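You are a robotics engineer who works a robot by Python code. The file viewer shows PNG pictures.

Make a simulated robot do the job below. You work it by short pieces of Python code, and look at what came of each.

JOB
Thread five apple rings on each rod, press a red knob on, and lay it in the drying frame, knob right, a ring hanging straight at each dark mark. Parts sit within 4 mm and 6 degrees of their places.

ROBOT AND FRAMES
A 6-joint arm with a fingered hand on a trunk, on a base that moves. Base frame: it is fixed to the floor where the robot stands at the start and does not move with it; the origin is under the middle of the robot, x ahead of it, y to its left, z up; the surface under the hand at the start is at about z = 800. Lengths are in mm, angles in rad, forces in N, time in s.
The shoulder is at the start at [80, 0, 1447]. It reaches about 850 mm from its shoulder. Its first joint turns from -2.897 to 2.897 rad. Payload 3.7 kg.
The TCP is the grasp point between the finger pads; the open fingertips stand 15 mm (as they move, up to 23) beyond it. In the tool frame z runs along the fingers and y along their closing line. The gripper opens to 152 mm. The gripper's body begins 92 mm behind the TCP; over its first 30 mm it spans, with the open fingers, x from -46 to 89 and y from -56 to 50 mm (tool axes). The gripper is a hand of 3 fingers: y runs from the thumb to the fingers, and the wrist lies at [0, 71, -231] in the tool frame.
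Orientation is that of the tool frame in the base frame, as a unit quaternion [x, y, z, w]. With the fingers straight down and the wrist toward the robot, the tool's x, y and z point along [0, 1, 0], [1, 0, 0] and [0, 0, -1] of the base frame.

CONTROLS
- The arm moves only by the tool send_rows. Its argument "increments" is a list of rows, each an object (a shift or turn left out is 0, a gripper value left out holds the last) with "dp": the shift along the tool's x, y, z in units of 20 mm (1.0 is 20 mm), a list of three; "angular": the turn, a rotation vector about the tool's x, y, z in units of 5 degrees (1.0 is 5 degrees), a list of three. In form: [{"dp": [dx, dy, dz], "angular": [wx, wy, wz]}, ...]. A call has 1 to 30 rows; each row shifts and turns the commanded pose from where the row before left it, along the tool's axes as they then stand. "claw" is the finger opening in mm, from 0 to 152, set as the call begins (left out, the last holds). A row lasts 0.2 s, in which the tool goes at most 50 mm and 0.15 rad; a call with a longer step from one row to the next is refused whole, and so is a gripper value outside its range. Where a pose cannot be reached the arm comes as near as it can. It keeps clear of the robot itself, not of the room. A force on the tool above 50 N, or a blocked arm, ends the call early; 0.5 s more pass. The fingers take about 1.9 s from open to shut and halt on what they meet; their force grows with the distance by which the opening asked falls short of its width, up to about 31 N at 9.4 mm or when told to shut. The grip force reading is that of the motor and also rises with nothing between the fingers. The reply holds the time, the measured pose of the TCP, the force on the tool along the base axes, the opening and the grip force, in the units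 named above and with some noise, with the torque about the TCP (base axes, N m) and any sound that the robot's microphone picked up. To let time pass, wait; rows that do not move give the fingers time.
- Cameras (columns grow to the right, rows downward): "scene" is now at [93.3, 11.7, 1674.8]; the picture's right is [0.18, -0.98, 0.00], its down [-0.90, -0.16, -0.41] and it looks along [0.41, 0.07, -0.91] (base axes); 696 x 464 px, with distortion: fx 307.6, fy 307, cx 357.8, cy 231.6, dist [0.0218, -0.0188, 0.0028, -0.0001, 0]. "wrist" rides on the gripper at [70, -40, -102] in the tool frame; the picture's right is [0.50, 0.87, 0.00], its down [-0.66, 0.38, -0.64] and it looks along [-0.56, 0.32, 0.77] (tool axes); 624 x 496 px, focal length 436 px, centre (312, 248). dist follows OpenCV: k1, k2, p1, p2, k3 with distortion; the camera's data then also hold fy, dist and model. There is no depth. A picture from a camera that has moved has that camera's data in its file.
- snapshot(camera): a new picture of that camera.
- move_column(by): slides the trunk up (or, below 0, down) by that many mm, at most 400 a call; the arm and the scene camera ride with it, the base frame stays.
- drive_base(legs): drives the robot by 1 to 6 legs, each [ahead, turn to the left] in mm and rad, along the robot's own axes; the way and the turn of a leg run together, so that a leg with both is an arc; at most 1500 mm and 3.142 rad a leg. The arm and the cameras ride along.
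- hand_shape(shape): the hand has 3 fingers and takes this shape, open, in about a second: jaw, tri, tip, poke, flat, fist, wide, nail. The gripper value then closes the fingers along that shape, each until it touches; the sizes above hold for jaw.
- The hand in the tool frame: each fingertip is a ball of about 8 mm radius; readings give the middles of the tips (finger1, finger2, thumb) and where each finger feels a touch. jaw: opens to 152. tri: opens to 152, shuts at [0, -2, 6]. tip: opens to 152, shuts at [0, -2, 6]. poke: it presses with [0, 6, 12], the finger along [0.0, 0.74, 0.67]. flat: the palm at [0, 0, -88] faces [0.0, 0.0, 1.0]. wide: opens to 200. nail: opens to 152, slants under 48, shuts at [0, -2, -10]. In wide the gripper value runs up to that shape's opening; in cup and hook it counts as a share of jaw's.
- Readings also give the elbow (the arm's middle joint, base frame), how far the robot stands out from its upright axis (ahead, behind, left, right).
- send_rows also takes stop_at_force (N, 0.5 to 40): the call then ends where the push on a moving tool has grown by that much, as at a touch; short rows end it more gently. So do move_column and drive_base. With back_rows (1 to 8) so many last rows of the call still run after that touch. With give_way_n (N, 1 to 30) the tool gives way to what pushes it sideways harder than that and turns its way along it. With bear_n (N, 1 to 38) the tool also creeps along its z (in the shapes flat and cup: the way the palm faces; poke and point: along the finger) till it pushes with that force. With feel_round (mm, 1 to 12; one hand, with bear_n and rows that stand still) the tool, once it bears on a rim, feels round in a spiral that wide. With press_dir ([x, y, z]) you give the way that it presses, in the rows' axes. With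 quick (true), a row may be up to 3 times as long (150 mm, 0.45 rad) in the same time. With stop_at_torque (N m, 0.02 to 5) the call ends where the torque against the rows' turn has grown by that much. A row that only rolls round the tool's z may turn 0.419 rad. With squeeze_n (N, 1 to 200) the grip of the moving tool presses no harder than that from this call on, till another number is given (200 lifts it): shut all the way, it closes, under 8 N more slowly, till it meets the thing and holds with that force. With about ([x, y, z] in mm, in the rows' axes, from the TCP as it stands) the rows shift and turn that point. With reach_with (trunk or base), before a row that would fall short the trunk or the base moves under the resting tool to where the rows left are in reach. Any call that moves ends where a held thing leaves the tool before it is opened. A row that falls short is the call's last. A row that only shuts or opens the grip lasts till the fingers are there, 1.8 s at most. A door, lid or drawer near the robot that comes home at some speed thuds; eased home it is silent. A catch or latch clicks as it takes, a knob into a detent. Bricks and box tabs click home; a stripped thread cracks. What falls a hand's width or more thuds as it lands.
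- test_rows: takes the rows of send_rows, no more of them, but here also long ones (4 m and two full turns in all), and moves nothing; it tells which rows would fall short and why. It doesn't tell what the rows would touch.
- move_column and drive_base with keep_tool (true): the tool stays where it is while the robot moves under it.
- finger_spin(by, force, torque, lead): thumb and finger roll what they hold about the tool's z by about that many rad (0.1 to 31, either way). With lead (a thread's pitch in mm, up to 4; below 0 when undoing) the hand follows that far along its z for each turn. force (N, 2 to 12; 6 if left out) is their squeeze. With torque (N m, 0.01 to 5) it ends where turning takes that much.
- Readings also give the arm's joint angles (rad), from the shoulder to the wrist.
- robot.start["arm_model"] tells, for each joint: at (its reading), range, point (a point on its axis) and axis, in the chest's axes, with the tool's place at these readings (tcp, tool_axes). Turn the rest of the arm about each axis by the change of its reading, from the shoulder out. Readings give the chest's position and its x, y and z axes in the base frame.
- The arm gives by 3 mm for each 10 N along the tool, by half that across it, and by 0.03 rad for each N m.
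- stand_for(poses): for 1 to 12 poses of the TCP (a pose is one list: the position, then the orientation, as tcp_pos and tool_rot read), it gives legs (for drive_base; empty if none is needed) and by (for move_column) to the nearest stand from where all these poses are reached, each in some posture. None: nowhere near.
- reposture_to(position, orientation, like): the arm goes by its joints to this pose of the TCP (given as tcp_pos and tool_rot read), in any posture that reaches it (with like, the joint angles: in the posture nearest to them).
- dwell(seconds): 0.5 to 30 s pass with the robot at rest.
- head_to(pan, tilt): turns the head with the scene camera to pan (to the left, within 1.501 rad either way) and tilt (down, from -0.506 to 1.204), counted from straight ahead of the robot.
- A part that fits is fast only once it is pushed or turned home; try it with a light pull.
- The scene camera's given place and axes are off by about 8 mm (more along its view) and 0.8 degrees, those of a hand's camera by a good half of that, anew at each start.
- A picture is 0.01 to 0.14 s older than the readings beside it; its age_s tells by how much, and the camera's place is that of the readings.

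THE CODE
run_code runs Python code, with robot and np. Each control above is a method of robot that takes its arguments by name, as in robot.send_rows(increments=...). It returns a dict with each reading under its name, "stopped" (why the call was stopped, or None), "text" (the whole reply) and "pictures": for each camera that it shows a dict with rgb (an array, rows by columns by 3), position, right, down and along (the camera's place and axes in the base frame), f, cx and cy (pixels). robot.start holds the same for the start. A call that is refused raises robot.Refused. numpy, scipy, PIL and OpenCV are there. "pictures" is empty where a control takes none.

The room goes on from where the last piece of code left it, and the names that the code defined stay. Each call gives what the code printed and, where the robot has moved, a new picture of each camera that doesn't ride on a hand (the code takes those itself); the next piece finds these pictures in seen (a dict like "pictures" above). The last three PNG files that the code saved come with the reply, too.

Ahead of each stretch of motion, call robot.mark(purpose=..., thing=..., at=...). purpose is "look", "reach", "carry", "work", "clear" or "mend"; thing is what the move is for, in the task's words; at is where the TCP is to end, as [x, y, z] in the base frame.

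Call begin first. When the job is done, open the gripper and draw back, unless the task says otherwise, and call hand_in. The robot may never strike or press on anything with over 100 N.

Request:
begin()

```text
The code runs in /workdir/runs/start0.
clock: 0.0
tcp_pos: [518.8, 132.6, 922.6]
tool_rot: [0.707, 0.707, 0.0, -0.001]
ft_force: [0.5, -0.8, 0.6]
wrist_torque: [0.0, 0.01, -0.01]
finger_gap: 152.0
grasp_force: 0.0
shape: jaw
fingertips: [[72.3, 42.0, 6.2], [-72.3, 41.6, 6.6], [0.0, -84.0, 6.6]]
joint angles: [-0.253, 0.852, 0.0, 0.482, 0.18, -2.011, 0.272]
elbow: [352.4, 69.0, 1250.1]
trunk travel left (down, up): [-807.0, 33.0]
robot x, y, heading: [1.1, -0.0, -0.002]
stands out: [647.0, 268.0, 304.0, 304.0]
chest position: [0.5, -0.4, 1447.1]
chest axes: [[1.0, 0.0, 0.0], [0.0, 1.0, 0.0], [0.0, 0.0, 1.0]]
head pan, tilt: [0.182, 1.145]
at 0 s; pictures: scene
```

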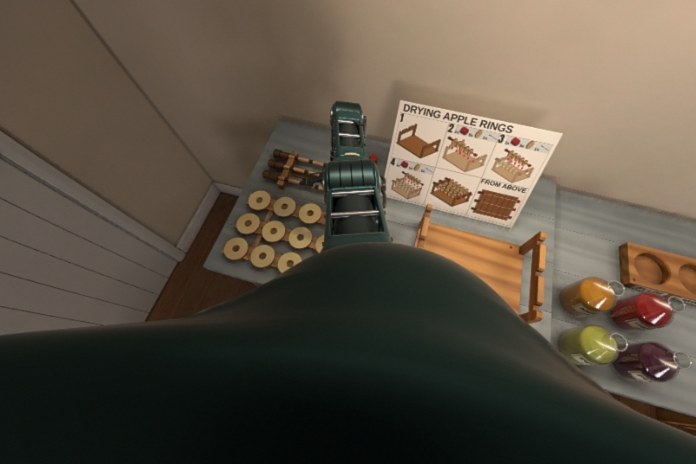

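```python
from PIL import Image
import cv2, json
print(robot.start.keys())
for k,v in robot.start.items():
    if k not in ('pictures',): print(k, v)
s=robot.snapshot(camera='scene'); w=robot.snapshot(camera='wrist')
print(s['text']); print(w['text'])
for r in (s,w):
    for c,p in r['pictures'].items():
        print(c,{k:v for k,v in p.items() if k!='rgb'})
S0=s['pictures']['scene']; W0=w['pictures']['wrist']
Image.fromarray(S0['rgb']).crop((200,80,600,340)).resize((1600,1040),Image.LANCZOS).save('s0.png')
Image.fromarray(W0['rgb']).resize((1248,992),Image.LANCZOS).save('w0.png')
```

```text
dict_keys(['stopped', 'text', 'clock', 'tcp_pos', 'tool_rot', 'ft_force', 'wrist_torque', 'finger_gap', 'grasp_force', 'shape', 'fingertips', 'joint angles', 'elbow', 'trunk travel left (down, up)', 'robot x, y, heading', 'stands out', 'chest position', 'chest axes', 'head pan, tilt', 'pictures', 'arm_model'])
stopped None
text clock: 0.0
tcp_pos: [518.8, 132.6, 922.6]
tool_rot: [0.707, 0.707, 0.0, -0.001]
ft_force: [0.5, -0.8, 0.6]
wrist_torque: [0.0, 0.01, -0.01]
finger_gap: 152.0
grasp_force: 0.0
shape: jaw
fingertips: [[72.3, 42.0, 6.2], [-72.3, 41.6, 6.6], [0.0, -84.0, 6.6]]
joint angles: [-0.253, 0.852, 0.0, 0.482, 0.18, -2.011, 0.272]
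elbow: [352.4, 69.0, 1250.1]
trunk travel left (down, up): [-807.0, 33.0]
robot x, y, heading: [1.1, -0.0, -0.002]
stands out: [647.0, 268.0, 304.0, 304.0]
chest position: [0.5, -0.4, 1447.1]
chest axes: [[1.0, 0.0, 0.0], [0.0, 1.0, 0.0], [0.0, 0.0, 1.0]]
head pan, tilt: [0.182, 1.145]
clock 0.0
tcp_pos [518.8, 132.6, 922.6]
tool_rot [0.707, 0.707, 0.0, -0.001]
ft_force [0.5, -0.8, 0.6]
wrist_torque [0.0, 0.01, -0.01]
finger_gap 152.0
grasp_force 0.0
shape jaw
fingertips [[72.3, 42.0, 6.2], [-72.3, 41.6, 6.6], [0.0, -84.0, 6.6]]
joint angles [-0.253, 0.852, 0.0, 0.482, 0.18, -2.011, 0.272]
elbow [352.4, 69.0, 1250.1]
trunk travel left (down, up) [-807.0, 33.0]
robot x, y, heading [1.1, -0.0, -0.002]
stands out [647.0, 268.0, 304.0, 304.0]
chest position [0.5, -0.4, 1447.1]
chest axes [[1.0, 0.0, 0.0], [0.0, 1.0, 0.0], [0.0, 0.0, 1.0]]
head pan, tilt [0.182, 1.145]
arm_model {'at': [-0.25377, 0.85259, 0.0, 0.48154, 0.17925, -2.0101, 0.27297], 'range': [[-2.86234, 2.86234], [-1.15192, 2.16421], [0.0, 0.0], [0.03491, 2.56563], [-2.86234, 2.86234], [-2.00713, 0.95993], [-3.00197, 3.00197]], 'point': [[79.9, -0.1, 98.3], [79.9, -0.1, 0.1], [154.6, 19.3, -67.3], [351.0, 70.2, -198.1], [421.9, 88.6, -251.8], [589.3, 132.0, -293.6], [544.4, 132.0, -347.2]], 'axis': [[0.0, 0.0, -1.0], [0.251, -0.968, 0.0], [0.0, 0.0, 0.0], [0.251, -0.968, 0.0], [0.941, 0.244, -0.2344], [0.2065, -0.963, -0.1733], [-0.6427, 0.0, -0.7661]], 'slides': [False, False, False, False, False, False, False], 'tcp': [518.7, 132.0, -524.1], 'tool_axes': [[0.0, 1.0, 0.0001], [1.0, 0.0, 0.0], [0.0, 0.0001, -1.0]]}
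taken
taken
scene {'position': array([  93.3,   11.7, 1674.8]), 'right': array([ 0.1803, -0.9836,  0.    ]), 'down': array([-0.8955, -0.1641, -0.4138]), 'along': array([ 0.407 ,  0.0746, -0.9104]), 'f': 307.6, 'cx': 357.8, 'cy': 231.6, 'fy': 307.0, 'dist': array([ 0.0218, -0.0188,  0.0028, -0.0001,  0.    ]), 'model': 'radial', 'age_s': 0.042}
wrist {'position': array([ 479. ,  200.8, 1024.5]), 'right': array([8.669e-01, 4.985e-01, 2.000e-04]), 'down': array([ 0.3814, -0.6635,  0.6437]), 'along': array([ 0.321 , -0.5578, -0.7653]), 'f': 435.9, 'cx': 312.0, 'cy': 248.0, 'age_s': 0.037}
at 0 s; pictures: s0.png, w0.png
```

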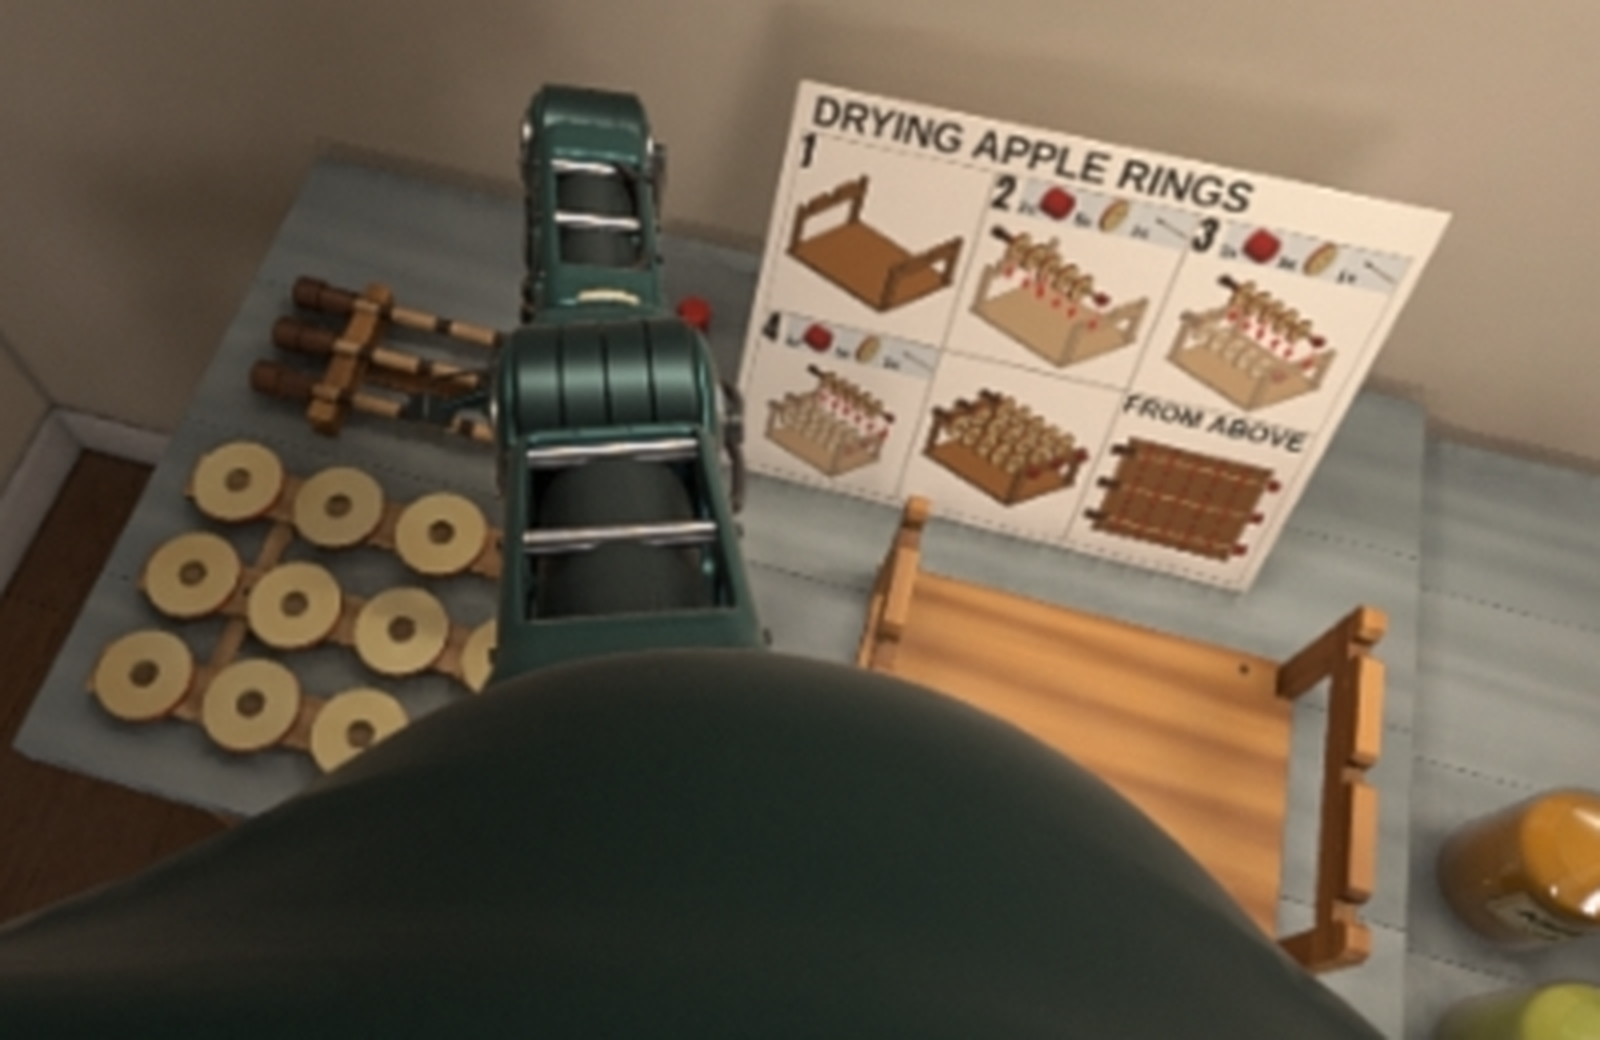

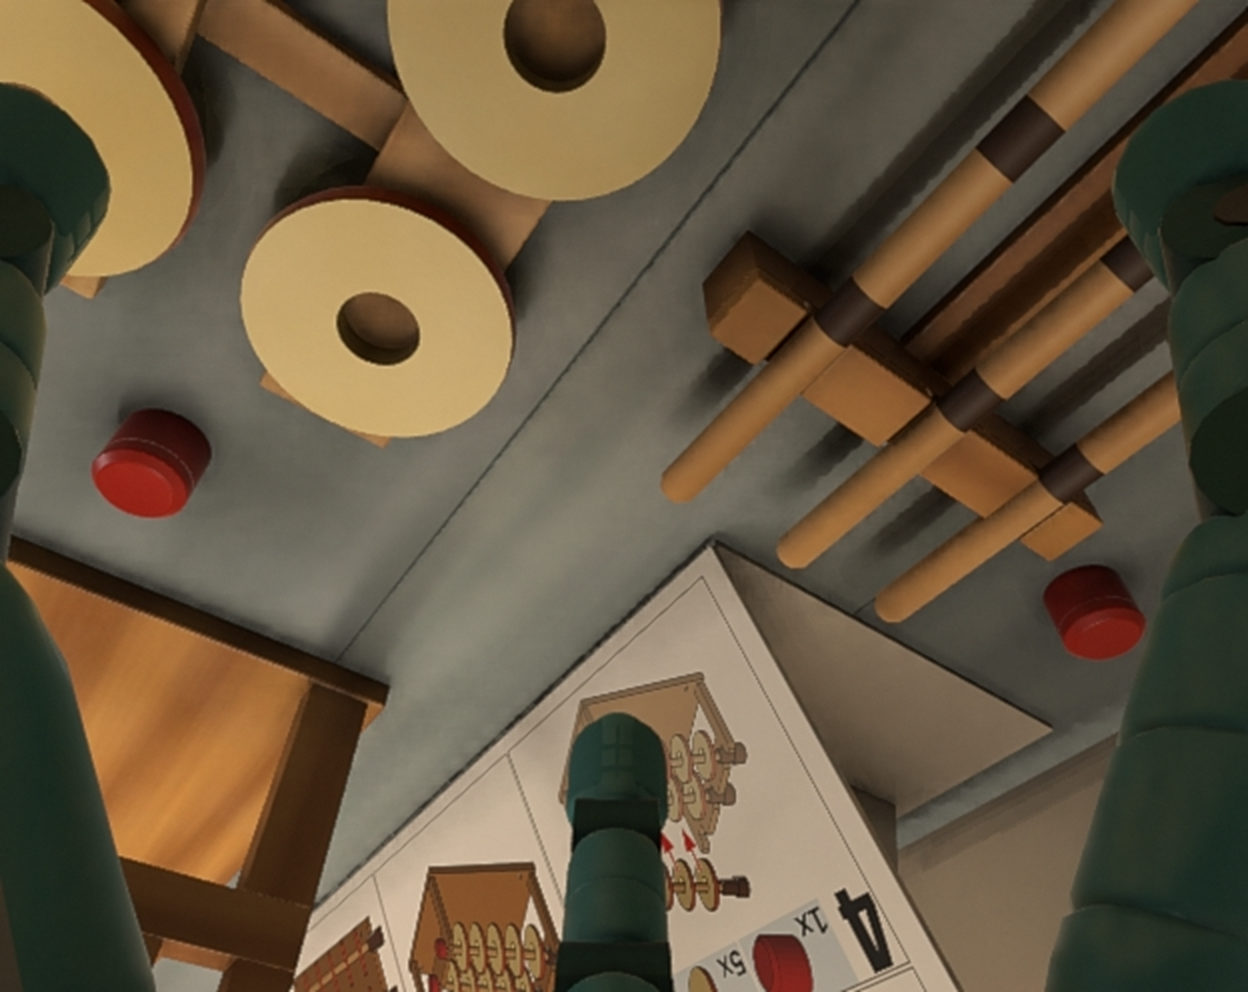

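```python
from scipy.spatial.transform import Rotation as R
def proj(c,P):
    P=np.atleast_2d(np.asarray(P,float))-c['position']
    x=P@c['right']/(P@c['along']); y=P@c['down']/(P@c['along'])
    if 'dist' in c:
        k1,k2,p1,p2,k3=c['dist']; r2=x*x+y*y
        rad=1+k1*r2+k2*r2*r2+k3*r2**3
        x,y=x*rad+2*p1*x*y+p2*(r2+2*x*x), y*rad+p1*(r2+2*y*y)+2*p2*x*y
    return np.stack([c['cx']+c['f']*x,c['cy']+c.get('fy',c['f'])*y],-1)
def ray(c,uv):
    uv=np.atleast_2d(np.asarray(uv,float))
    if 'dist' in c:
        K=np.array([[c['f'],0,c['cx']],[0,c['fy'],c['cy']],[0,0,1]])
        n=cv2.undistortPoints(uv.reshape(-1,1,2),K,np.array(c['dist'])).reshape(-1,2)
    else: n=(uv-[c['cx'],c['cy']])/c['f']
    d=n[:,:1]*c['right']+n[:,1:]*c['down']+c['along']
    return d/np.linalg.norm(d,axis=1,keepdims=True)
def onz(c,uv,z):
    d=ray(c,uv); t=(z-c['position'][2])/d[:,2]
    return c['position']+d*t[:,None]
def tri(cs,uvs):
    A=np.zeros((3,3));b=np.zeros(3)
    for c,uv in zip(cs,uvs):
        d=ray(c,uv)[0]; M=np.eye(3)-np.outer(d,d); A+=M;b+=M@c['position']
    p=np.linalg.solve(A,b)
    return p,[np.round(proj(c,p)[0]-uv,1) for c,uv in zip(cs,uvs)]
def ortho(c,z,xr,yr,s=2.0,grid=50):
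    xs=np.arange(xr[1],xr[0],-1/s); ys=np.arange(yr[1],yr[0],-1/s)
    X,Y=np.meshgrid(xs,ys,indexing='ij')
    P=np.stack([X.ravel(),Y.ravel(),np.full(X.size,z)],1)
    uv=proj(c,P).reshape(X.shape+(2,)).astype(np.float32)
    beh=((P-c['position'])@c['along']).reshape(X.shape)<1
    uv[beh]=-10
    im=cv2.remap(np.ascontiguousarray(c['rgb']),uv[...,0],uv[...,1],cv2.INTER_CUBIC)
    if grid:
        for x in np.arange(np.ceil(xr[0]/grid)*grid,xr[1],grid):
            v=int((xr[1]-x)*s); cv2.line(im,(0,v),(12,v),(0,255,255),1); cv2.putText(im,str(int(x)),(14,v+4),0,0.45,(0,255,255),1)
            for y in np.arange(np.ceil(yr[0]/grid)*grid,yr[1],grid):
                cv2.drawMarker(im,(int((yr[1]-y)*s),v),(0,255,255),cv2.MARKER_CROSS,6,1)
        for y in np.arange(np.ceil(yr[0]/grid)*grid,yr[1],grid):
            u=int((yr[1]-y)*s); cv2.putText(im,str(int(y)),(u-12,14),0,0.45,(0,255,255),1)
    return im
def save(im,n): Image.fromarray(im).save(n)
def up(c,box=None,s=2):
    im=Image.fromarray(c['rgb'])
    if box: im=im.crop(box)
    return np.array(im.resize((int(im.width*s),int(im.height*s)),Image.LANCZOS))
def avg(cam,n=6):
    ps=[robot.snapshot(camera=cam)['pictures'][cam] for i in range(n)]
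    c=dict(ps[-1]); c['rgb']=np.mean([p['rgb'].astype(float) for p in ps],0).round().astype(np.uint8)
    return c
S0=avg('scene',10)
save(ortho(S0,820,(250,800),(-350,520),1.8),'a.png')
save(ortho(W0,820,(350,750),(-150,300),2.5),'b.png')
save(up(S0,(380,90,570,230),8),'c.png')
```

```text
at 0 s; pictures: a.png, b.png, c.png
```

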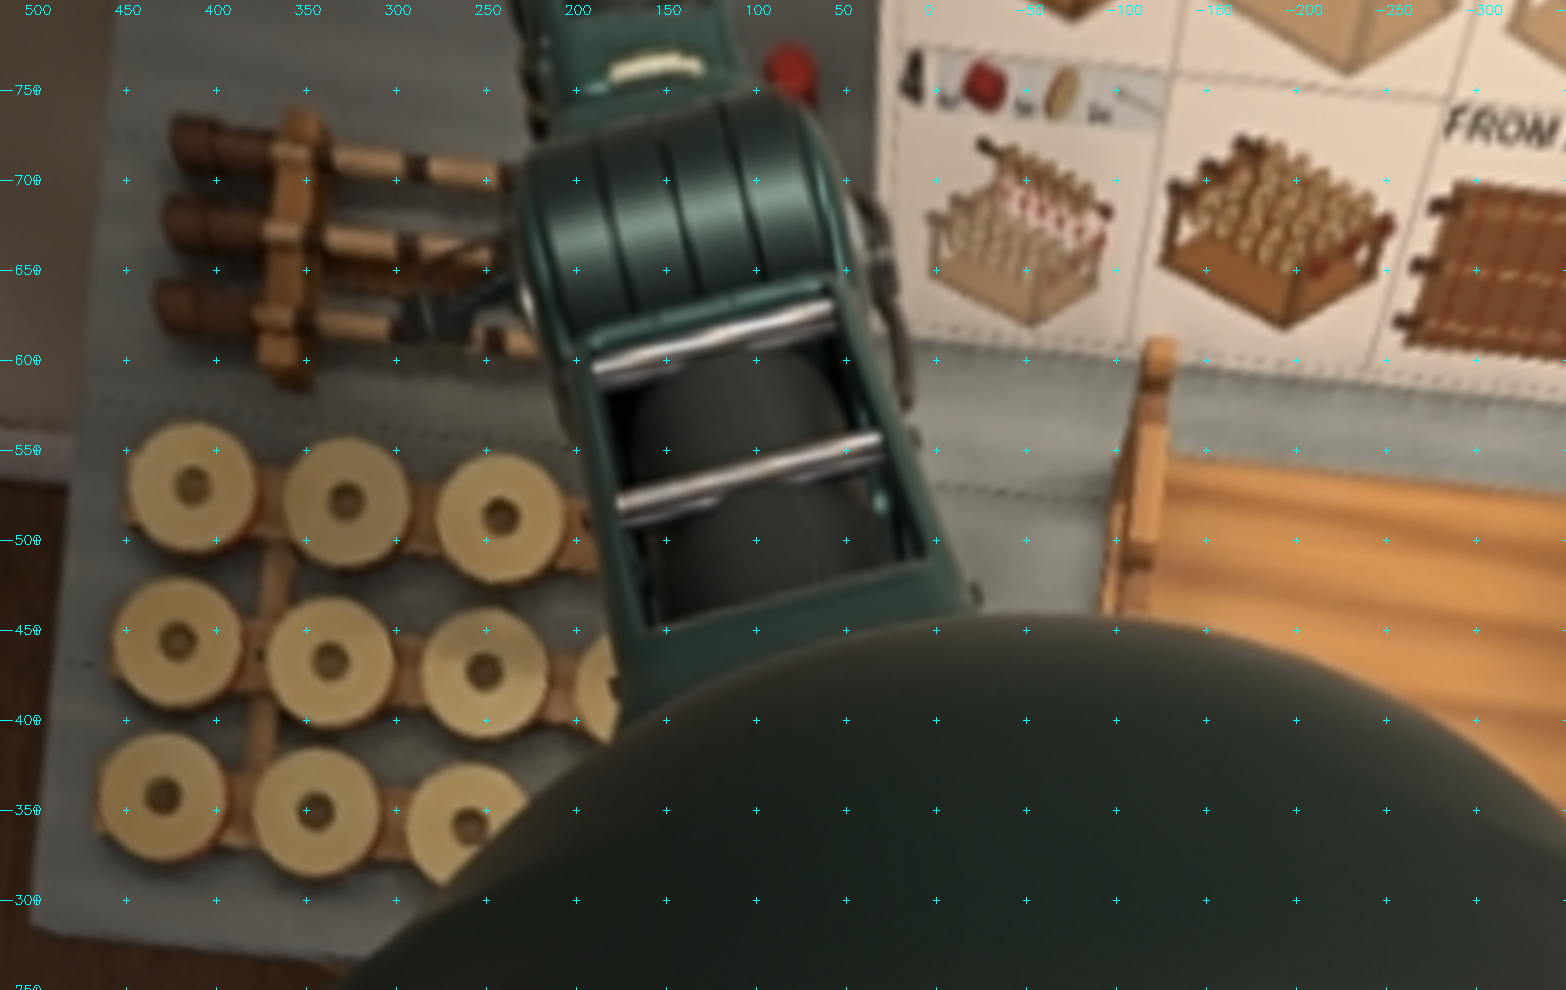

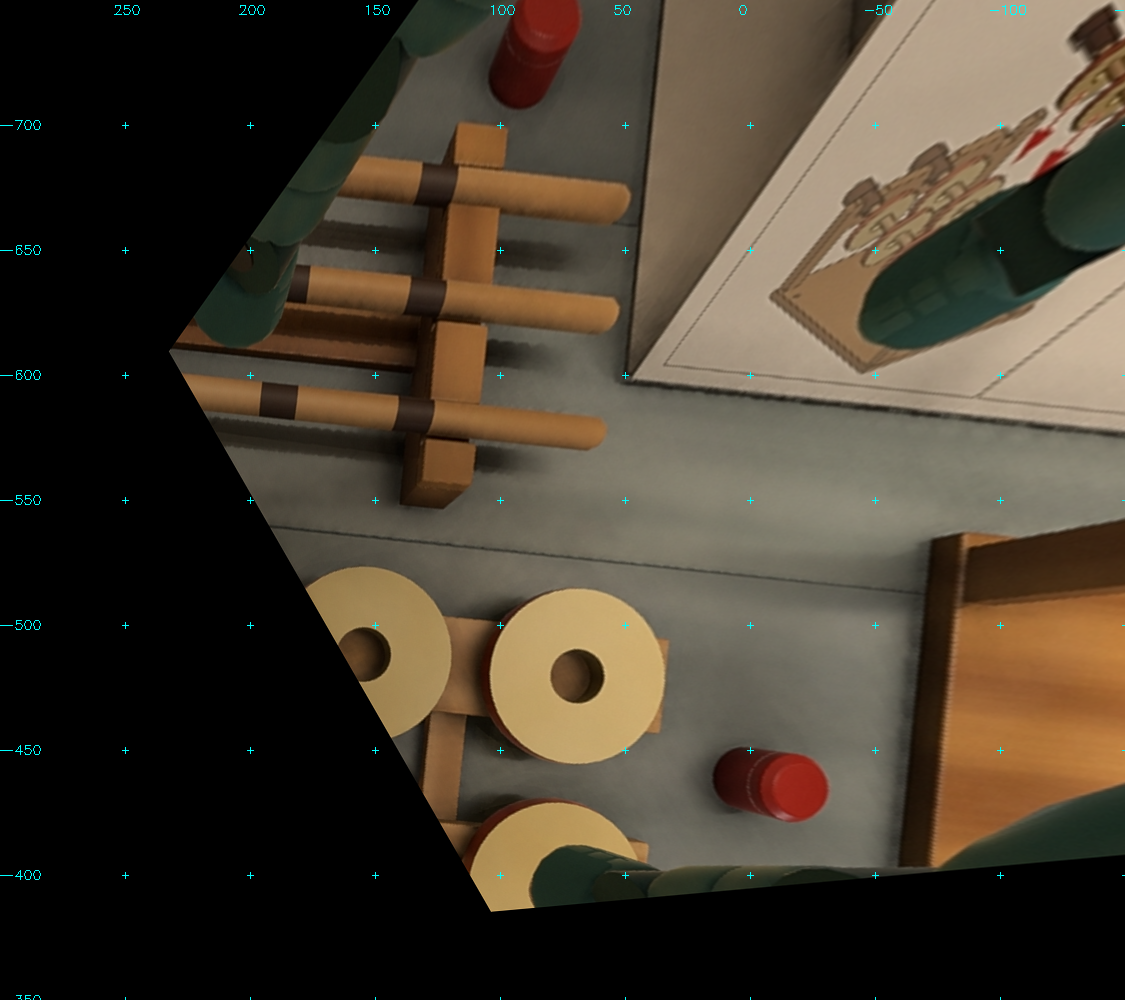

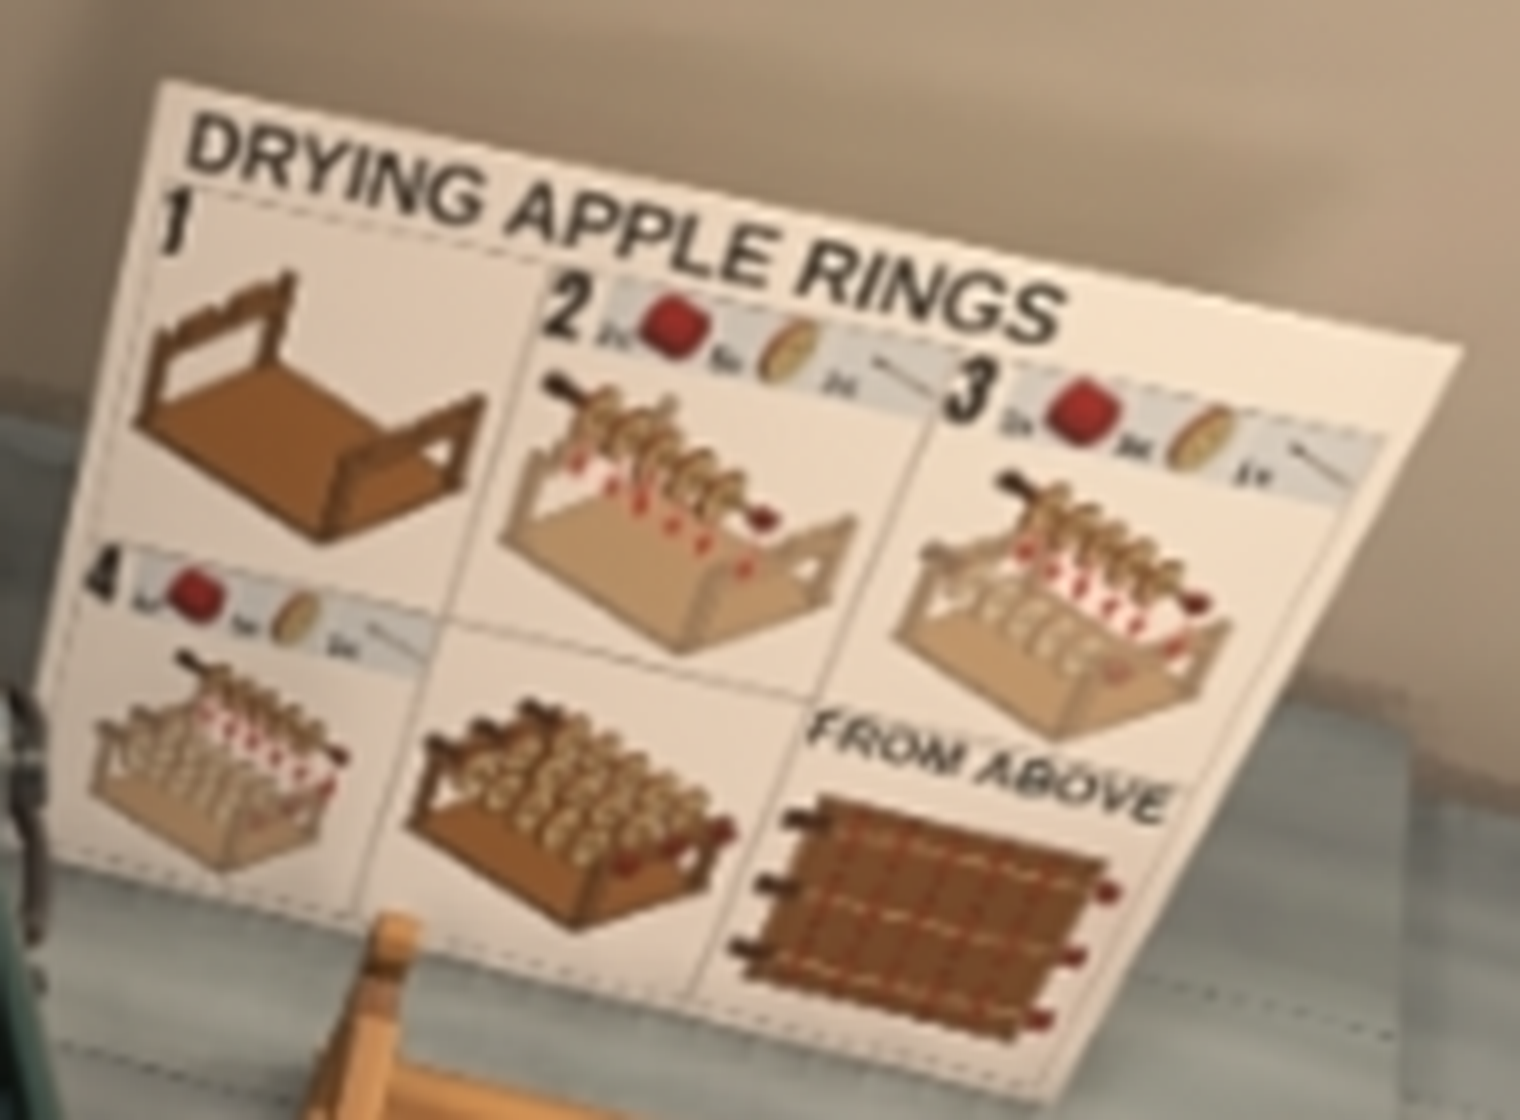

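```python
AM=robot.start['arm_model']
q0=np.array(AM['at']); PT=np.array(AM['point']); AX=np.array(AM['axis']); RG=np.array(AM['range'])
T0=np.array(AM['tcp']); R0=np.array(AM['tool_axes']).T
print(R0)
def fk(q,chest=np.array([0.5,-0.4,1447.1]),yaw=0.0,pts=False):
    Rm=np.eye(3); t=np.zeros(3); P=[]; A=[]
    for i in range(7):
        P.append(Rm@PT[i]+t); A.append(Rm@AX[i])
        if i==2: continue
        Ri=R.from_rotvec(AX[i]/np.linalg.norm(AX[i])*(q[i]-q0[i])).as_matrix()
        t=Rm@(PT[i]-Ri@PT[i])+t; Rm=Rm@Ri
    Y=R.from_euler('z',yaw).as_matrix()
    p=Y@(Rm@T0+t)+chest; Rt=Y@Rm@R0
    if pts: return p,Rt,np.array(P)@Y.T+chest,np.array(A)@Y.T
    return p,Rt
for i in range(7): print(i,PT[i],AX[i],RG[i])
print(np.linalg.norm(PT[3]-PT[1]),np.linalg.norm(PT[5]-PT[3]),np.linalg.norm(PT[6]-PT[5]))
p,Rt,P,A=fk(np.zeros(7),pts=True); print(p,Rt,P.round(),A.round(2))
print([m for m in dir(robot) if not m.startswith('_')])
import time
```

```text
[[ 0.e+00  1.e+00  0.e+00]
 [ 1.e+00  0.e+00  1.e-04]
 [ 1.e-04  0.e+00 -1.e+00]]
0 [79.9 -0.1 98.3] [ 0.  0. -1.] [-2.86234  2.86234]
1 [79.9 -0.1  0.1] [ 0.251 -0.968  0.   ] [-1.15192  2.16421]
2 [154.6  19.3 -67.3] [0. 0. 0.] [0. 0.]
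3 [ 351.    70.2 -198.1] [ 0.251 -0.968  0.   ] [0.03491 2.56563]
4 [ 421.9   88.6 -251.8] [ 0.941   0.244  -0.2344] [-2.86234  2.86234]
5 [ 589.3  132.  -293.6] [ 0.2065 -0.963  -0.1733] [-2.00713  0.95993]
6 [ 544.4  132.  -347.2] [-0.6427  0.     -0.7661] [-3.00197  3.00197]
343.1042698655906 264.0575316100641 69.92116989867942
[ 1.74427351e+02 -5.37839422e-01  6.22229977e+02] [[-4.14413604e-05  7.66009171e-01  6.42829644e-01]
 [ 1.00000000e+00  3.42916083e-05  2.36045025e-05]
 [-3.96239695e-06  6.42829642e-01 -7.66009176e-01]] [[ 8.000e+01 -0.000e+00  1.545e+03]
 [ 8.000e+01 -1.000e+00  1.447e+03]
 [ 8.000e+01 -0.000e+00  1.345e+03]
 [ 1.150e+02 -0.000e+00  1.106e+03]
 [ 8.000e+01 -0.000e+00  1.022e+03]
 [ 8.000e+01 -1.000e+00  8.440e+02]
 [ 8.000e+01 -1.000e+00  7.740e+02]] [[ 0.  0. -1.]
 [-0. -1.  0.]
 [ 0.  0.  0.]
 [-0. -1.  0.]
 [ 0.  0. -1.]
 [-0. -1.  0.]
 [ 0. -0. -1.]]
['Refused', 'start']
at 0 s; pictures: none, as the robot has not moved
```

```python
IDX=[0,1,3,4,5,6]
CH=np.array([0.5,-0.4,1447.1])
def _rot(a,t):
    a=a/np.linalg.norm(a); K=np.array([[0,-a[2],a[1]],[a[2],0,-a[0]],[-a[1],a[0],0]])
    return np.eye(3)+np.sin(t)*K+(1-np.cos(t))*K@K
def fk(q,chest=None,yaw=0.0,pts=False):
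    chest=CH if chest is None else chest
    Rm=np.eye(3); t=np.zeros(3); P=[]; A=[]
    for i in range(7):
        P.append(Rm@PT[i]+t); A.append(Rm@AX[i])
        if i==2: continue
        Ri=_rot(AX[i],q[i]-q0[i])
        t=Rm@(PT[i]-Ri@PT[i])+t; Rm=Rm@Ri
    Y=_rot(np.array([0,0,1.]),yaw)
    p=Y@(Rm@T0+t)+chest; Rt=Y@Rm@R0
    if pts: return p,Rt,np.array(P)@Y.T+chest,np.array(A)@Y.T
    return p,Rt
def rv(M): return cv2.Rodrigues(np.ascontiguousarray(M))[0].ravel()
def ik(p,Rt,q,chest=None,yaw=0.0,it=40,clip=False):
    q=np.array(q,float)
    for k in range(it):
        pp,RR,P,A=fk(q,chest,yaw,True)
        e=np.r_[(p-pp)/300,rv(Rt@RR.T)]
        if np.linalg.norm(e)<2e-4: break
        J=np.array([np.r_[np.cross(A[i],pp-P[i])/300,A[i]] for i in IDX]).T
        dq=J.T@np.linalg.solve(J@J.T+1e-4*np.eye(6),e)
        m=np.abs(dq).max()
        if m>0.4: dq*=0.4/m
        q[IDX]+=dq
        if clip: q=np.clip(q,RG[:,0],RG[:,1])
    return q,np.linalg.norm(e)
def margin(q): return np.minimum(q-RG[:,0],RG[:,1]-q)[IDX].min()
def wrap(q): return (q+np.pi)%(2*np.pi)-np.pi
def allik(p,Rt,chest=None,yaw=0.0):
    ch=CH if chest is None else chest
    w=p+Rt@np.array([0,70.6,-230.5]); d=w-ch-_rot(np.array([0,0,1.]),yaw)@np.array([80,0,0.])
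    a=-(np.arctan2(d[1],d[0])-yaw)
    out=[]
    for q5,q6,q7 in [(0,-1.2,0),(1.5,-1,2),(-1.5,-1,-2),(0,0.5,2.5),(2.5,0.6,0),(-1.5,-1,2),(1.5,-1,-2)]:
        q,e=ik(p,Rt,[a,0.5,0,1.1,q5,q6,q7],chest,yaw)
        if e<1e-3:
            q=wrap(q); q2=q.copy(); q2[4]+=np.pi; q2[5]*=-1; q2[6]+=np.pi
            out=[q,wrap(q2)]; break
    return sorted(out,key=lambda q:-margin(q))
def down(yaw_deg):  # tool z down; tool y along base heading yaw
    return R.from_euler('z',yaw_deg,degrees=True).as_matrix()@np.array([[0,1,0],[1,0,0],[0,0,-1.]])
np.set_printoptions(precision=2,suppress=True,linewidth=170)
for p in ([430,250,830],[430,250,1100],[430,-50,830],[650,400,840]):
    print(p)
    for y in range(-180,180,30):
        s=allik(np.array(p,float),down(y))
        print(' ',y,[(q,round(margin(q),2)) for q in s])
```

```text
[430, 250, 830]
  -180 [(array([-0.73,  0.25,  0.  ,  1.2 , -0.55, -0.97, -2.21]), np.float64(0.79)), (array([-0.73,  0.25,  0.  ,  1.2 ,  2.6 ,  0.97,  0.93]), np.float64(-0.01))]
  -150 [(array([-0.64,  0.2 ,  0.  ,  1.28, -0.11, -0.79, -2.98]), np.float64(0.03)), (array([-0.64,  0.2 ,  0.  ,  1.28,  3.04,  0.79,  0.17]), np.float64(-0.17))]
  -120 [(array([-0.54,  0.22,  0.  ,  1.24,  0.42, -0.88,  2.47]), np.float64(0.54)), (array([-0.54,  0.22,  0.  ,  1.24, -2.73,  0.88, -0.68]), np.float64(0.08))]
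  -90 [(array([-0.48,  0.32,  0.  ,  1.11,  0.67, -1.16,  1.85]), np.float64(0.85)), (array([-0.48,  0.32,  0.  ,  1.11, -2.47,  1.16, -1.29]), np.float64(-0.2))]
  -60 [(array([-0.46,  0.46,  0.  ,  0.87,  0.7 , -1.43,  1.36]), np.float64(0.58)), (array([-0.46,  0.46,  0.  ,  0.87, -2.44,  1.43, -1.78]), np.float64(-0.47))]
  -30 [(array([-0.48,  0.68,  0.  ,  0.45,  0.57, -1.55,  0.87]), np.float64(0.41)), (array([-0.48,  0.68,  0.  ,  0.45, -2.57,  1.55, -2.27]), np.float64(-0.59))]
  0 []
  30 []
  60 []
  90 []
  120 [(array([-0.78,  0.53,  0.  ,  0.75, -0.67, -1.5 , -1.19]), np.float64(0.5)), (array([-0.78,  0.53,  0.  ,  0.75,  2.47,  1.5 ,  1.95]), np.float64(-0.55))]
  150 [(array([-0.78,  0.36,  0.  ,  1.03, -0.71, -1.27, -1.66]), np.float64(0.74)), (array([-0.78,  0.36,  0.  ,  1.03,  2.43,  1.27,  1.48]), np.float64(-0.31))]
[430, 250, 1100]
  -180 [(array([-0.73,  0.44,  0.  ,  1.99, -0.46, -1.85, -2.67]), np.float64(0.16)), (array([-0.73,  0.44,  0.  ,  1.99,  2.68,  1.85,  0.47]), np.float64(-0.89))]
  -150 [(array([-0.64,  0.41,  0.  ,  2.05, -0.08, -1.77, -3.07]), np.float64(-0.06)), (array([-0.64,  0.41,  0.  ,  2.05,  3.06,  1.77,  0.07]), np.float64(-0.81))]
  -120 [(array([-0.54,  0.43,  0.  ,  2.02,  0.33, -1.81,  2.82]), np.float64(0.18)), (array([-0.54,  0.43,  0.  ,  2.02, -2.82,  1.81, -0.32]), np.float64(-0.85))]
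  -90 [(array([-0.48,  0.48,  0.  ,  1.91,  0.66, -1.94,  2.44]), np.float64(0.06)), (array([-0.48,  0.48,  0.  ,  1.91, -2.48,  1.94, -0.7 ]), np.float64(-0.98))]
  -60 [(array([-0.46,  0.57,  0.  ,  1.75,  0.88, -2.16,  2.07]), np.float64(-0.15)), (array([-0.46,  0.57,  0.  ,  1.75, -2.26,  2.16, -1.07]), np.float64(-1.2))]
  -30 [(array([-0.48,  0.65,  0.  ,  1.58,  0.94, -2.41,  1.68]), np.float64(-0.4)), (array([-0.48,  0.65,  0.  ,  1.58, -2.2 ,  2.41, -1.47]), np.float64(-1.45))]
  0 [(array([-0.54,  0.72,  0.  ,  1.44,  0.78, -2.66,  1.15]), np.float64(-0.65)), (array([-0.54,  0.72,  0.  ,  1.44, -2.36,  2.66, -1.99]), np.float64(-1.7))]
  30 [(array([-0.61,  0.75,  0.  ,  1.37,  0.17, -2.82,  0.23]), np.float64(-0.81)), (array([-0.61,  0.75,  0.  ,  1.37, -2.97,  2.82, -2.92]), np.float64(-1.86))]
  60 [(array([-0.68,  0.74,  0.  ,  1.4 , -0.62, -2.74, -0.87]), np.float64(-0.73)), (array([-0.68,  0.74,  0.  ,  1.4 ,  2.52,  2.74,  2.27]), np.float64(-1.78))]
  90 [(array([-0.74,  0.68,  0.  ,  1.52, -0.92, -2.5 , -1.5 ]), np.float64(-0.5)), (array([-0.74,  0.68,  0.  ,  1.52,  2.22,  2.5 ,  1.64]), np.float64(-1.54))]
  120 [(array([-0.78,  0.6 ,  0.  ,  1.68, -0.92, -2.25, -1.93]), np.float64(-0.24)), (array([-0.78,  0.6 ,  0.  ,  1.68,  2.22,  2.25,  1.21]), np.float64(-1.29))]
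  150 [(array([-0.78,  0.51,  0.  ,  1.86, -0.76, -2.02, -2.3 ]), np.float64(-0.01)), (array([-0.78,  0.51,  0.  ,  1.86,  2.38,  2.02,  0.84]), np.float64(-1.06))]
[430, -50, 830]
  -180 [(array([ 0.18, -0.04,  0.  ,  1.57,  0.15, -0.85,  2.91]), np.float64(0.09)), (array([ 0.18, -0.04,  0.  ,  1.57, -2.99,  0.85, -0.23]), np.float64(-0.13))]
  -150 [(array([ 0.29,  0.02,  0.  ,  1.51,  0.56, -1.08,  2.18]), np.float64(0.83)), (array([ 0.29,  0.02,  0.  ,  1.51, -2.58,  1.08, -0.97]), np.float64(-0.12))]
  -120 [(array([ 0.34,  0.12,  0.  ,  1.39,  0.7 , -1.4 ,  1.67]), np.float64(0.6)), (array([ 0.34,  0.12,  0.  ,  1.39, -2.45,  1.4 , -1.47]), np.float64(-0.44))]
  -90 [(array([ 0.33,  0.23,  0.  ,  1.23,  0.66, -1.7 ,  1.25]), np.float64(0.31)), (array([ 0.33,  0.23,  0.  ,  1.23, -2.48,  1.7 , -1.9 ]), np.float64(-0.74))]
  -60 [(array([ 0.28,  0.34,  0.  ,  1.06,  0.49, -1.91,  0.81]), np.float64(0.1)), (array([ 0.28,  0.34,  0.  ,  1.06, -2.65,  1.91, -2.33]), np.float64(-0.95))]
  -30 [(array([ 0.2 ,  0.42,  0.  ,  0.94,  0.23, -2.02,  0.35]), np.float64(-0.02)), (array([ 0.2 ,  0.42,  0.  ,  0.94, -2.92,  2.02, -2.79]), np.float64(-1.06))]
  0 [(array([ 0.12,  0.43,  0.  ,  0.91, -0.08, -2.04, -0.13]), np.float64(-0.04)), (array([0.12, 0.43, 0.  , 0.91, 3.06, 2.04, 3.01]), np.float64(-1.08))]
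  30 [(array([ 0.03,  0.38,  0.  ,  1.  , -0.38, -1.97, -0.6 ]), np.float64(0.03)), (array([0.03, 0.38, 0.  , 1.  , 2.76, 1.97, 2.54]), np.float64(-1.01))]
  60 [(array([-0.03,  0.29,  0.  ,  1.15, -0.6 , -1.81, -1.05]), np.float64(0.2)), (array([-0.03,  0.29,  0.  ,  1.15,  2.54,  1.81,  2.09]), np.float64(-0.85))]
  90 [(array([-0.06,  0.17,  0.  ,  1.32, -0.7 , -1.55, -1.47]), np.float64(0.46)), (array([-0.06,  0.17,  0.  ,  1.32,  2.44,  1.55,  1.67]), np.float64(-0.59))]
  120 [(array([-0.04,  0.06,  0.  ,  1.46, -0.65, -1.23, -1.92]), np.float64(0.78)), (array([-0.04,  0.06,  0.  ,  1.46,  2.49,  1.23,  1.22]), np.float64(-0.27))]
  150 [(array([ 0.05, -0.02,  0.  ,  1.55, -0.38, -0.93, -2.53]), np.float64(0.47)), (array([ 0.05, -0.02,  0.  ,  1.55,  2.77,  0.93,  0.61]), np.float64(0.03))]
[650, 400, 840]
  -180 []
  -150 []
  -120 []
  -90 []
  -60 []
  -30 []
  0 []
  30 []
  60 []
  90 []
  120 []
  150 []
at 0 s; pictures: none, as the robot has not moved
```

```python
from scipy.spatial.transform import Slerp
ST={'r':robot.start,'p':np.array(robot.start['tcp_pos'],float),'R':R.from_quat(robot.start['tool_rot']).as_matrix()}
LOG=[]
def meas(r=None):
    r=r or ST['r']; return np.array(r['tcp_pos'],float),R.from_quat(r['tool_rot']).as_matrix()
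def brief(r):
    p,Rm=meas(r)
    print('t',r['clock'],'p',p,'dcmd',p-ST['p'],'rot err deg',np.degrees(rv(Rm@ST['R'].T)),'F',r['ft_force'],'gap',r['finger_gap'],'gf',r['grasp_force'],'stop',r['stopped'])
    known=('stopped','text','clock','tcp_pos','tool_rot','ft_force','wrist_torque','finger_gap','grasp_force','shape','fingertips','joint angles','elbow','trunk travel left (down, up)','robot x, y, heading','stands out','chest position','chest axes','head pan, tilt','pictures')
    ex={k:v for k,v in r.items() if k not in known}
    if ex: print('  ',ex)
def mkrows(poses,p=None,Rm=None):
    p=ST['p'] if p is None else p; Rm=ST['R'] if Rm is None else Rm
    rows=[]
    for pn,Rn in poses:
        rows.append({'dp':[float(v) for v in Rm.T@(pn-p)/20],'angular':[float(v) for v in np.degrees(rv(Rm.T@Rn))/5]})
        p,Rm=pn,Rn
    return rows
def path(wps,v=40,w=0.13,p=None,Rm=None,ease=True,blend=0.0):
    p=ST['p'] if p is None else p; Rm=ST['R'] if Rm is None else Rm
    P=[p]; Q=[Rm]
    for a,b in wps:
        P.append(np.array(a,float) if a is not None else P[-1]); Q.append(b if b is not None else Q[-1])
    L=[max(np.linalg.norm(P[i+1]-P[i])/v,np.linalg.norm(rv(Q[i].T@Q[i+1]))/w,1e-6) for i in range(len(P)-1)]
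    S=np.r_[0,np.cumsum(L)]; tot=S[-1]
    n=max(1,int(np.ceil(tot+(1.0 if ease and tot>1.5 else 0)-1e-6)))
    st=np.ones(n)
    if ease and n>=3: st[0]=st[-1]=0.5
    s=np.cumsum(st)/st.sum()*tot
    def at(x):
        x=min(max(x,0),tot); i=min(np.searchsorted(S,x,side='right')-1,len(L)-1); f=(x-S[i])/L[i]
        return P[i]+(P[i+1]-P[i])*f, Q[i]@cv2.Rodrigues(rv(Q[i].T@Q[i+1])*f)[0]
    out=[]
    for x in s:
        b=min(blend,x,tot-x)
        if b>1e-6:
            ss=[at(x+d*b) for d in np.linspace(-1,1,9)]
            out.append((np.mean([a for a,_ in ss],0),R.from_matrix(np.array([c for _,c in ss])).mean().as_matrix()))
        else: out.append(at(x))
    return out
def chest(r=None):
    r=r or ST['r']; return np.array(r['chest position'],float), r['robot x, y, heading'][2]
def simq(poses,q=None,ch=None):
    q=np.array(ST['r']['joint angles'] if q is None else q,float); c,yw=chest()
    if ch is not None: c=ch
    out=[]
    for p,Rm in poses:
        q,e=ik(p,Rm,q,c,yw); out.append(np.r_[q,e*300,margin(q)])
    return np.array(out)
def send(poses,quiet=False,**kw):
    for i in range(0,len(poses),30):
        ch=poses[i:i+30]
        r=robot.send_rows(increments=mkrows(ch),**kw)
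        ST['r']=r; ST['p'],ST['R']=ch[-1]; LOG.append(r['text'])
        if not quiet or r['stopped']: brief(r)
        if r['stopped']:
            ST['p'],ST['R']=meas(r); break
    return r
def go(wps,v=40,w=0.13,blend=0.0,hold=0,**kw):
    ps=path(wps,v,w,blend=blend); ps+= [ps[-1]]*hold
    return send(ps,**kw)
PICS={}
def shot(name,cam='wrist',n=3):
    c=avg(cam,n); c['tcp']=meas(); PICS[name]=c; return c
PICS['W0']=W0; PICS['S0']=S0
a=path([([490,150,975],down(-45))]); b=path([([470,130,1020],down(-95))],p=a[-1][0],Rm=a[-1][1])
print(simq(a+b))
print(robot.test_rows(increments=mkrows(a+b))['text'])
```

```text
[[-0.25  0.82  0.    0.57  0.22 -2.05  0.34  0.01 -0.05]
 [-0.25  0.76  0.    0.72  0.31 -2.11  0.48  0.05 -0.11]
 [-0.24  0.71  0.    0.84  0.39 -2.15  0.63  0.01 -0.14]
 [-0.23  0.67  0.    0.95  0.47 -2.16  0.78  0.01 -0.16]
 [-0.23  0.63  0.    1.05  0.54 -2.17  0.93  0.01 -0.16]
 [-0.22  0.6   0.    1.14  0.61 -2.16  1.07  0.01 -0.15]
 [-0.22  0.57  0.    1.23  0.67 -2.14  1.21  0.01 -0.13]
 [-0.22  0.55  0.    1.27  0.69 -2.13  1.28  0.   -0.12]
 [-0.21  0.53  0.    1.31  0.71 -2.11  1.35  0.   -0.1 ]
 [-0.2   0.5   0.    1.4   0.74 -2.08  1.48  0.01 -0.07]
 [-0.19  0.47  0.    1.48  0.76 -2.04  1.61  0.   -0.03]
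 [-0.18  0.44  0.    1.55  0.77 -2.    1.73  0.    0.01]
 [-0.17  0.41  0.    1.63  0.77 -1.96  1.84  0.    0.05]
 [-0.16  0.38  0.    1.7   0.75 -1.92  1.96  0.    0.09]
 [-0.16  0.36  0.    1.76  0.73 -1.88  2.07  0.    0.13]
 [-0.16  0.35  0.    1.8   0.71 -1.86  2.12  0.    0.15]]
would fall short: row 1, 2, 3, 4, 5, 6, 7, 8, 10, 11, 12, 13, 14, 16 (row 1: joint 5 at its end (1 is at the shoulder); short by 4.0 mm and 0.035 rad; another posture of the arm reaches the last pose; with reach_with the robot looks for a place from which the rows are in reach)
fingertips at the last pose, as now bent (base frame): [[539.0, 81.0, 1014.0], [393.0, 94.0, 1014.0], [477.0, 213.0, 1014.0]]
at 0 s; pictures: scene
```

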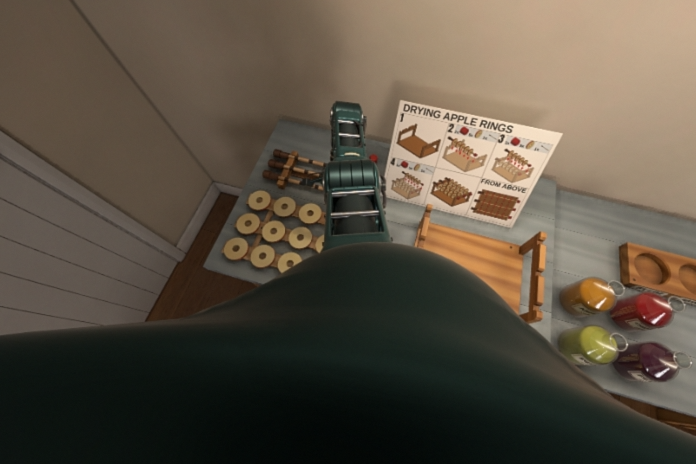

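```python
def Rax(ax,deg): return R.from_euler(ax,deg,degrees=True).as_matrix()
a=path([([505,145,955],Rax('y',-10)@down(-45))]); b=path([([470,140,1020],Rax('y',-5)@down(-100))],p=a[-1][0],Rm=a[-1][1])
sq=simq(a+b); print(sq[:,-1])
t=robot.test_rows(increments=mkrows(a+b))['text']; print(t)
if 'would fall short' not in t:
    robot.mark(purpose='look',thing='the parts hidden by the shoulder',at=[470,140,1020])
    send(a); shot('W1'); send(b); shot('W2')
    save(up(PICS['W1']),'a.png'); save(up(PICS['W2']),'b.png')
    print(ST['r']['text'])
```

```text
[-0.05 -0.09 -0.11 -0.11 -0.09 -0.06 -0.02  0.    0.01  0.04  0.07  0.1   0.14  0.17  0.21  0.24  0.25]
would fall short: row 2, 3, 4, 5, 6, 7, 8, 9, 10, 11, 12, 13, 14, 15, 16 (row 2: joint 5 at its end (1 is at the shoulder); short by 5.0 mm and 0.087 rad; another posture of the arm reaches the last pose; with reach_with the robot looks for a place from which the rows are in reach)
fingertips at the last pose, as now bent (base frame): [[535.0, 86.0, 1020.0], [391.0, 111.0, 1007.0], [485.0, 222.0, 1015.0]]
at 0 s; pictures: scene
```

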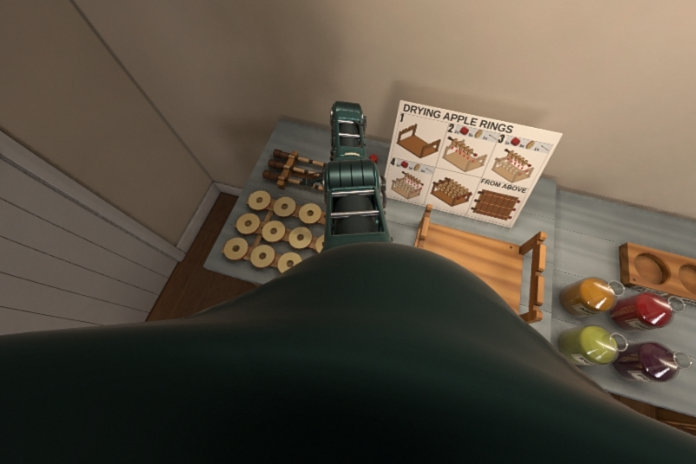

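```python
def jpath(qs,v=40,w=0.13,dqmax=0.16,end=None):
    c,yw=chest(); qs=[np.array(q,float) for q in qs]
    fine=np.vstack([np.linspace(qs[i],qs[i+1],40,endpoint=False) for i in range(len(qs)-1)]+[qs[-1][None]])
    F=[fk(q,c,yw) for q in fine]
    L=[max(np.linalg.norm(F[i+1][0]-F[i][0])/v,np.linalg.norm(rv(F[i][1].T@F[i+1][1]))/w,np.abs(fine[i+1]-fine[i]).max()/dqmax) for i in range(len(F)-1)]
    S=np.r_[0,np.cumsum(L)]; n=int(np.ceil(S[-1]+1)); st=np.ones(n)
    if n>=3: st[0]=st[-1]=0.5
    s=np.cumsum(st)/st.sum()*S[-1]
    Q=np.stack([np.interp(s,S,fine[:,j]) for j in range(7)],1)
    return [fk(q,c,yw) for q in Q]
qn=np.array(ST['r']['joint angles'])
qt=allik(np.array([470,140,1020.]),Rax('y',-5)@down(-100))[0]; print(qt)
ps=jpath([qn,qt]); print(np.array([np.r_[p,Rm[:,2]] for p,Rm in ps]))
t=robot.test_rows(increments=mkrows(ps))['text']; print(t)
```

```text
[-0.2   0.28  0.    1.89  0.64 -1.75  2.17]
[[ 524.98  129.09  922.46    0.03   -0.02   -1.  ]
 [ 535.16  126.32  922.77    0.08   -0.05   -1.  ]
 [ 543.3   123.46  924.47    0.12   -0.08   -0.99]
 [ 549.32  120.64  927.4     0.15   -0.11   -0.98]
 [ 553.15  118.02  931.38    0.18   -0.14   -0.97]
 [ 554.77  115.77  936.28    0.19   -0.16   -0.97]
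 [ 554.2   114.05  941.97    0.2    -0.18   -0.96]
 [ 551.48  113.01  948.36    0.2    -0.19   -0.96]
 [ 546.68  112.82  955.4     0.2    -0.2    -0.96]
 [ 539.87  113.61  963.09    0.19   -0.2    -0.96]
 [ 531.14  115.5   971.43    0.17   -0.18   -0.97]
 [ 520.6   118.57  980.52    0.15   -0.16   -0.97]
 [ 508.3   122.88  990.45    0.14   -0.13   -0.98]
 [ 494.32  128.44 1001.38    0.12   -0.08   -0.99]
 [ 478.7   135.23 1013.47    0.1    -0.03   -0.99]
 [ 470.27  139.06 1020.01    0.09   -0.     -1.  ]]
every row is in reach
fingertips at the last pose, as now bent (base frame): [[535.0, 84.0, 1020.0], [392.0, 110.0, 1007.0], [485.0, 221.0, 1015.0]]
at 0 s; pictures: scene
```

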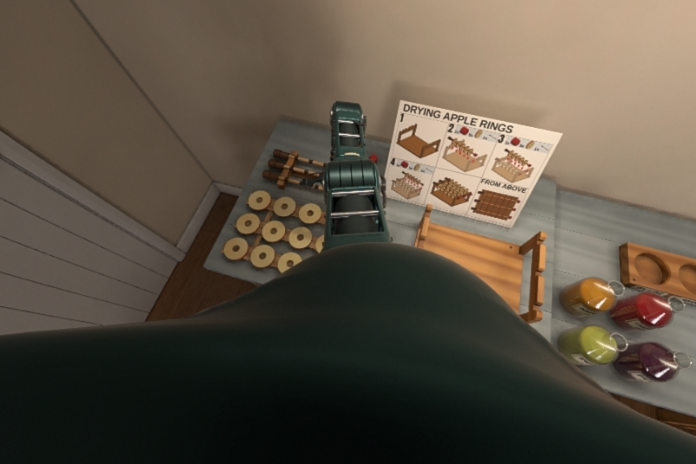

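```python
robot.mark(purpose='look',thing='the parts hidden by the shoulder',at=[470,139,1020])
send(ps); shot('W1'); shot('S1','scene',8)
print(ST['r']['text'])
save(up(PICS['W1']),'a.png'); save(ortho(PICS['W1'],810,(150,650),(-350,350),2),'b.png')
```

```text
t 3.8 p [ 469.2  137.7 1020.8] dcmd [-1.07 -1.36  0.79] rot err deg [-0.09  0.06  0.23] F [0.2, 0.6, 0.4] gap 152.0 gf 0.1 stop None
   {"joints allow a turn about the tool's z of": [0.873, -0.349]}
clock: 3.8
tcp_pos: [469.2, 137.7, 1020.8]
tool_rot: [0.995, -0.086, 0.043, -0.003]
ft_force: [0.2, 0.6, 0.4]
wrist_torque: [0.01, 0.02, 0.0]
finger_gap: 152.0
grasp_force: 0.1
shape: jaw
fingertips: [[72.3, 42.0, 6.2], [-72.3, 41.6, 6.6], [0.0, -84.0, 6.6]]
joint angles: [-0.188, 0.284, 0.0, 1.894, 0.641, -1.763, 2.164]
elbow: [208.2, 22.0, 1128.8]
joints allow a turn about the tool's z of: [0.873, -0.349]
trunk travel left (down, up): [-807.0, 33.0]
robot x, y, heading: [1.1, -0.0, -0.002]
stands out: [561.0, 268.0, 304.0, 304.0]
chest position: [0.7, -0.4, 1447.1]
chest axes: [[1.0, 0.0, -0.0002], [0.0, 1.0, -0.0001], [0.0002, 0.0001, 1.0]]
head pan, tilt: [0.182, 1.145]
at 4 s; pictures: scene, a.png, b.png
```

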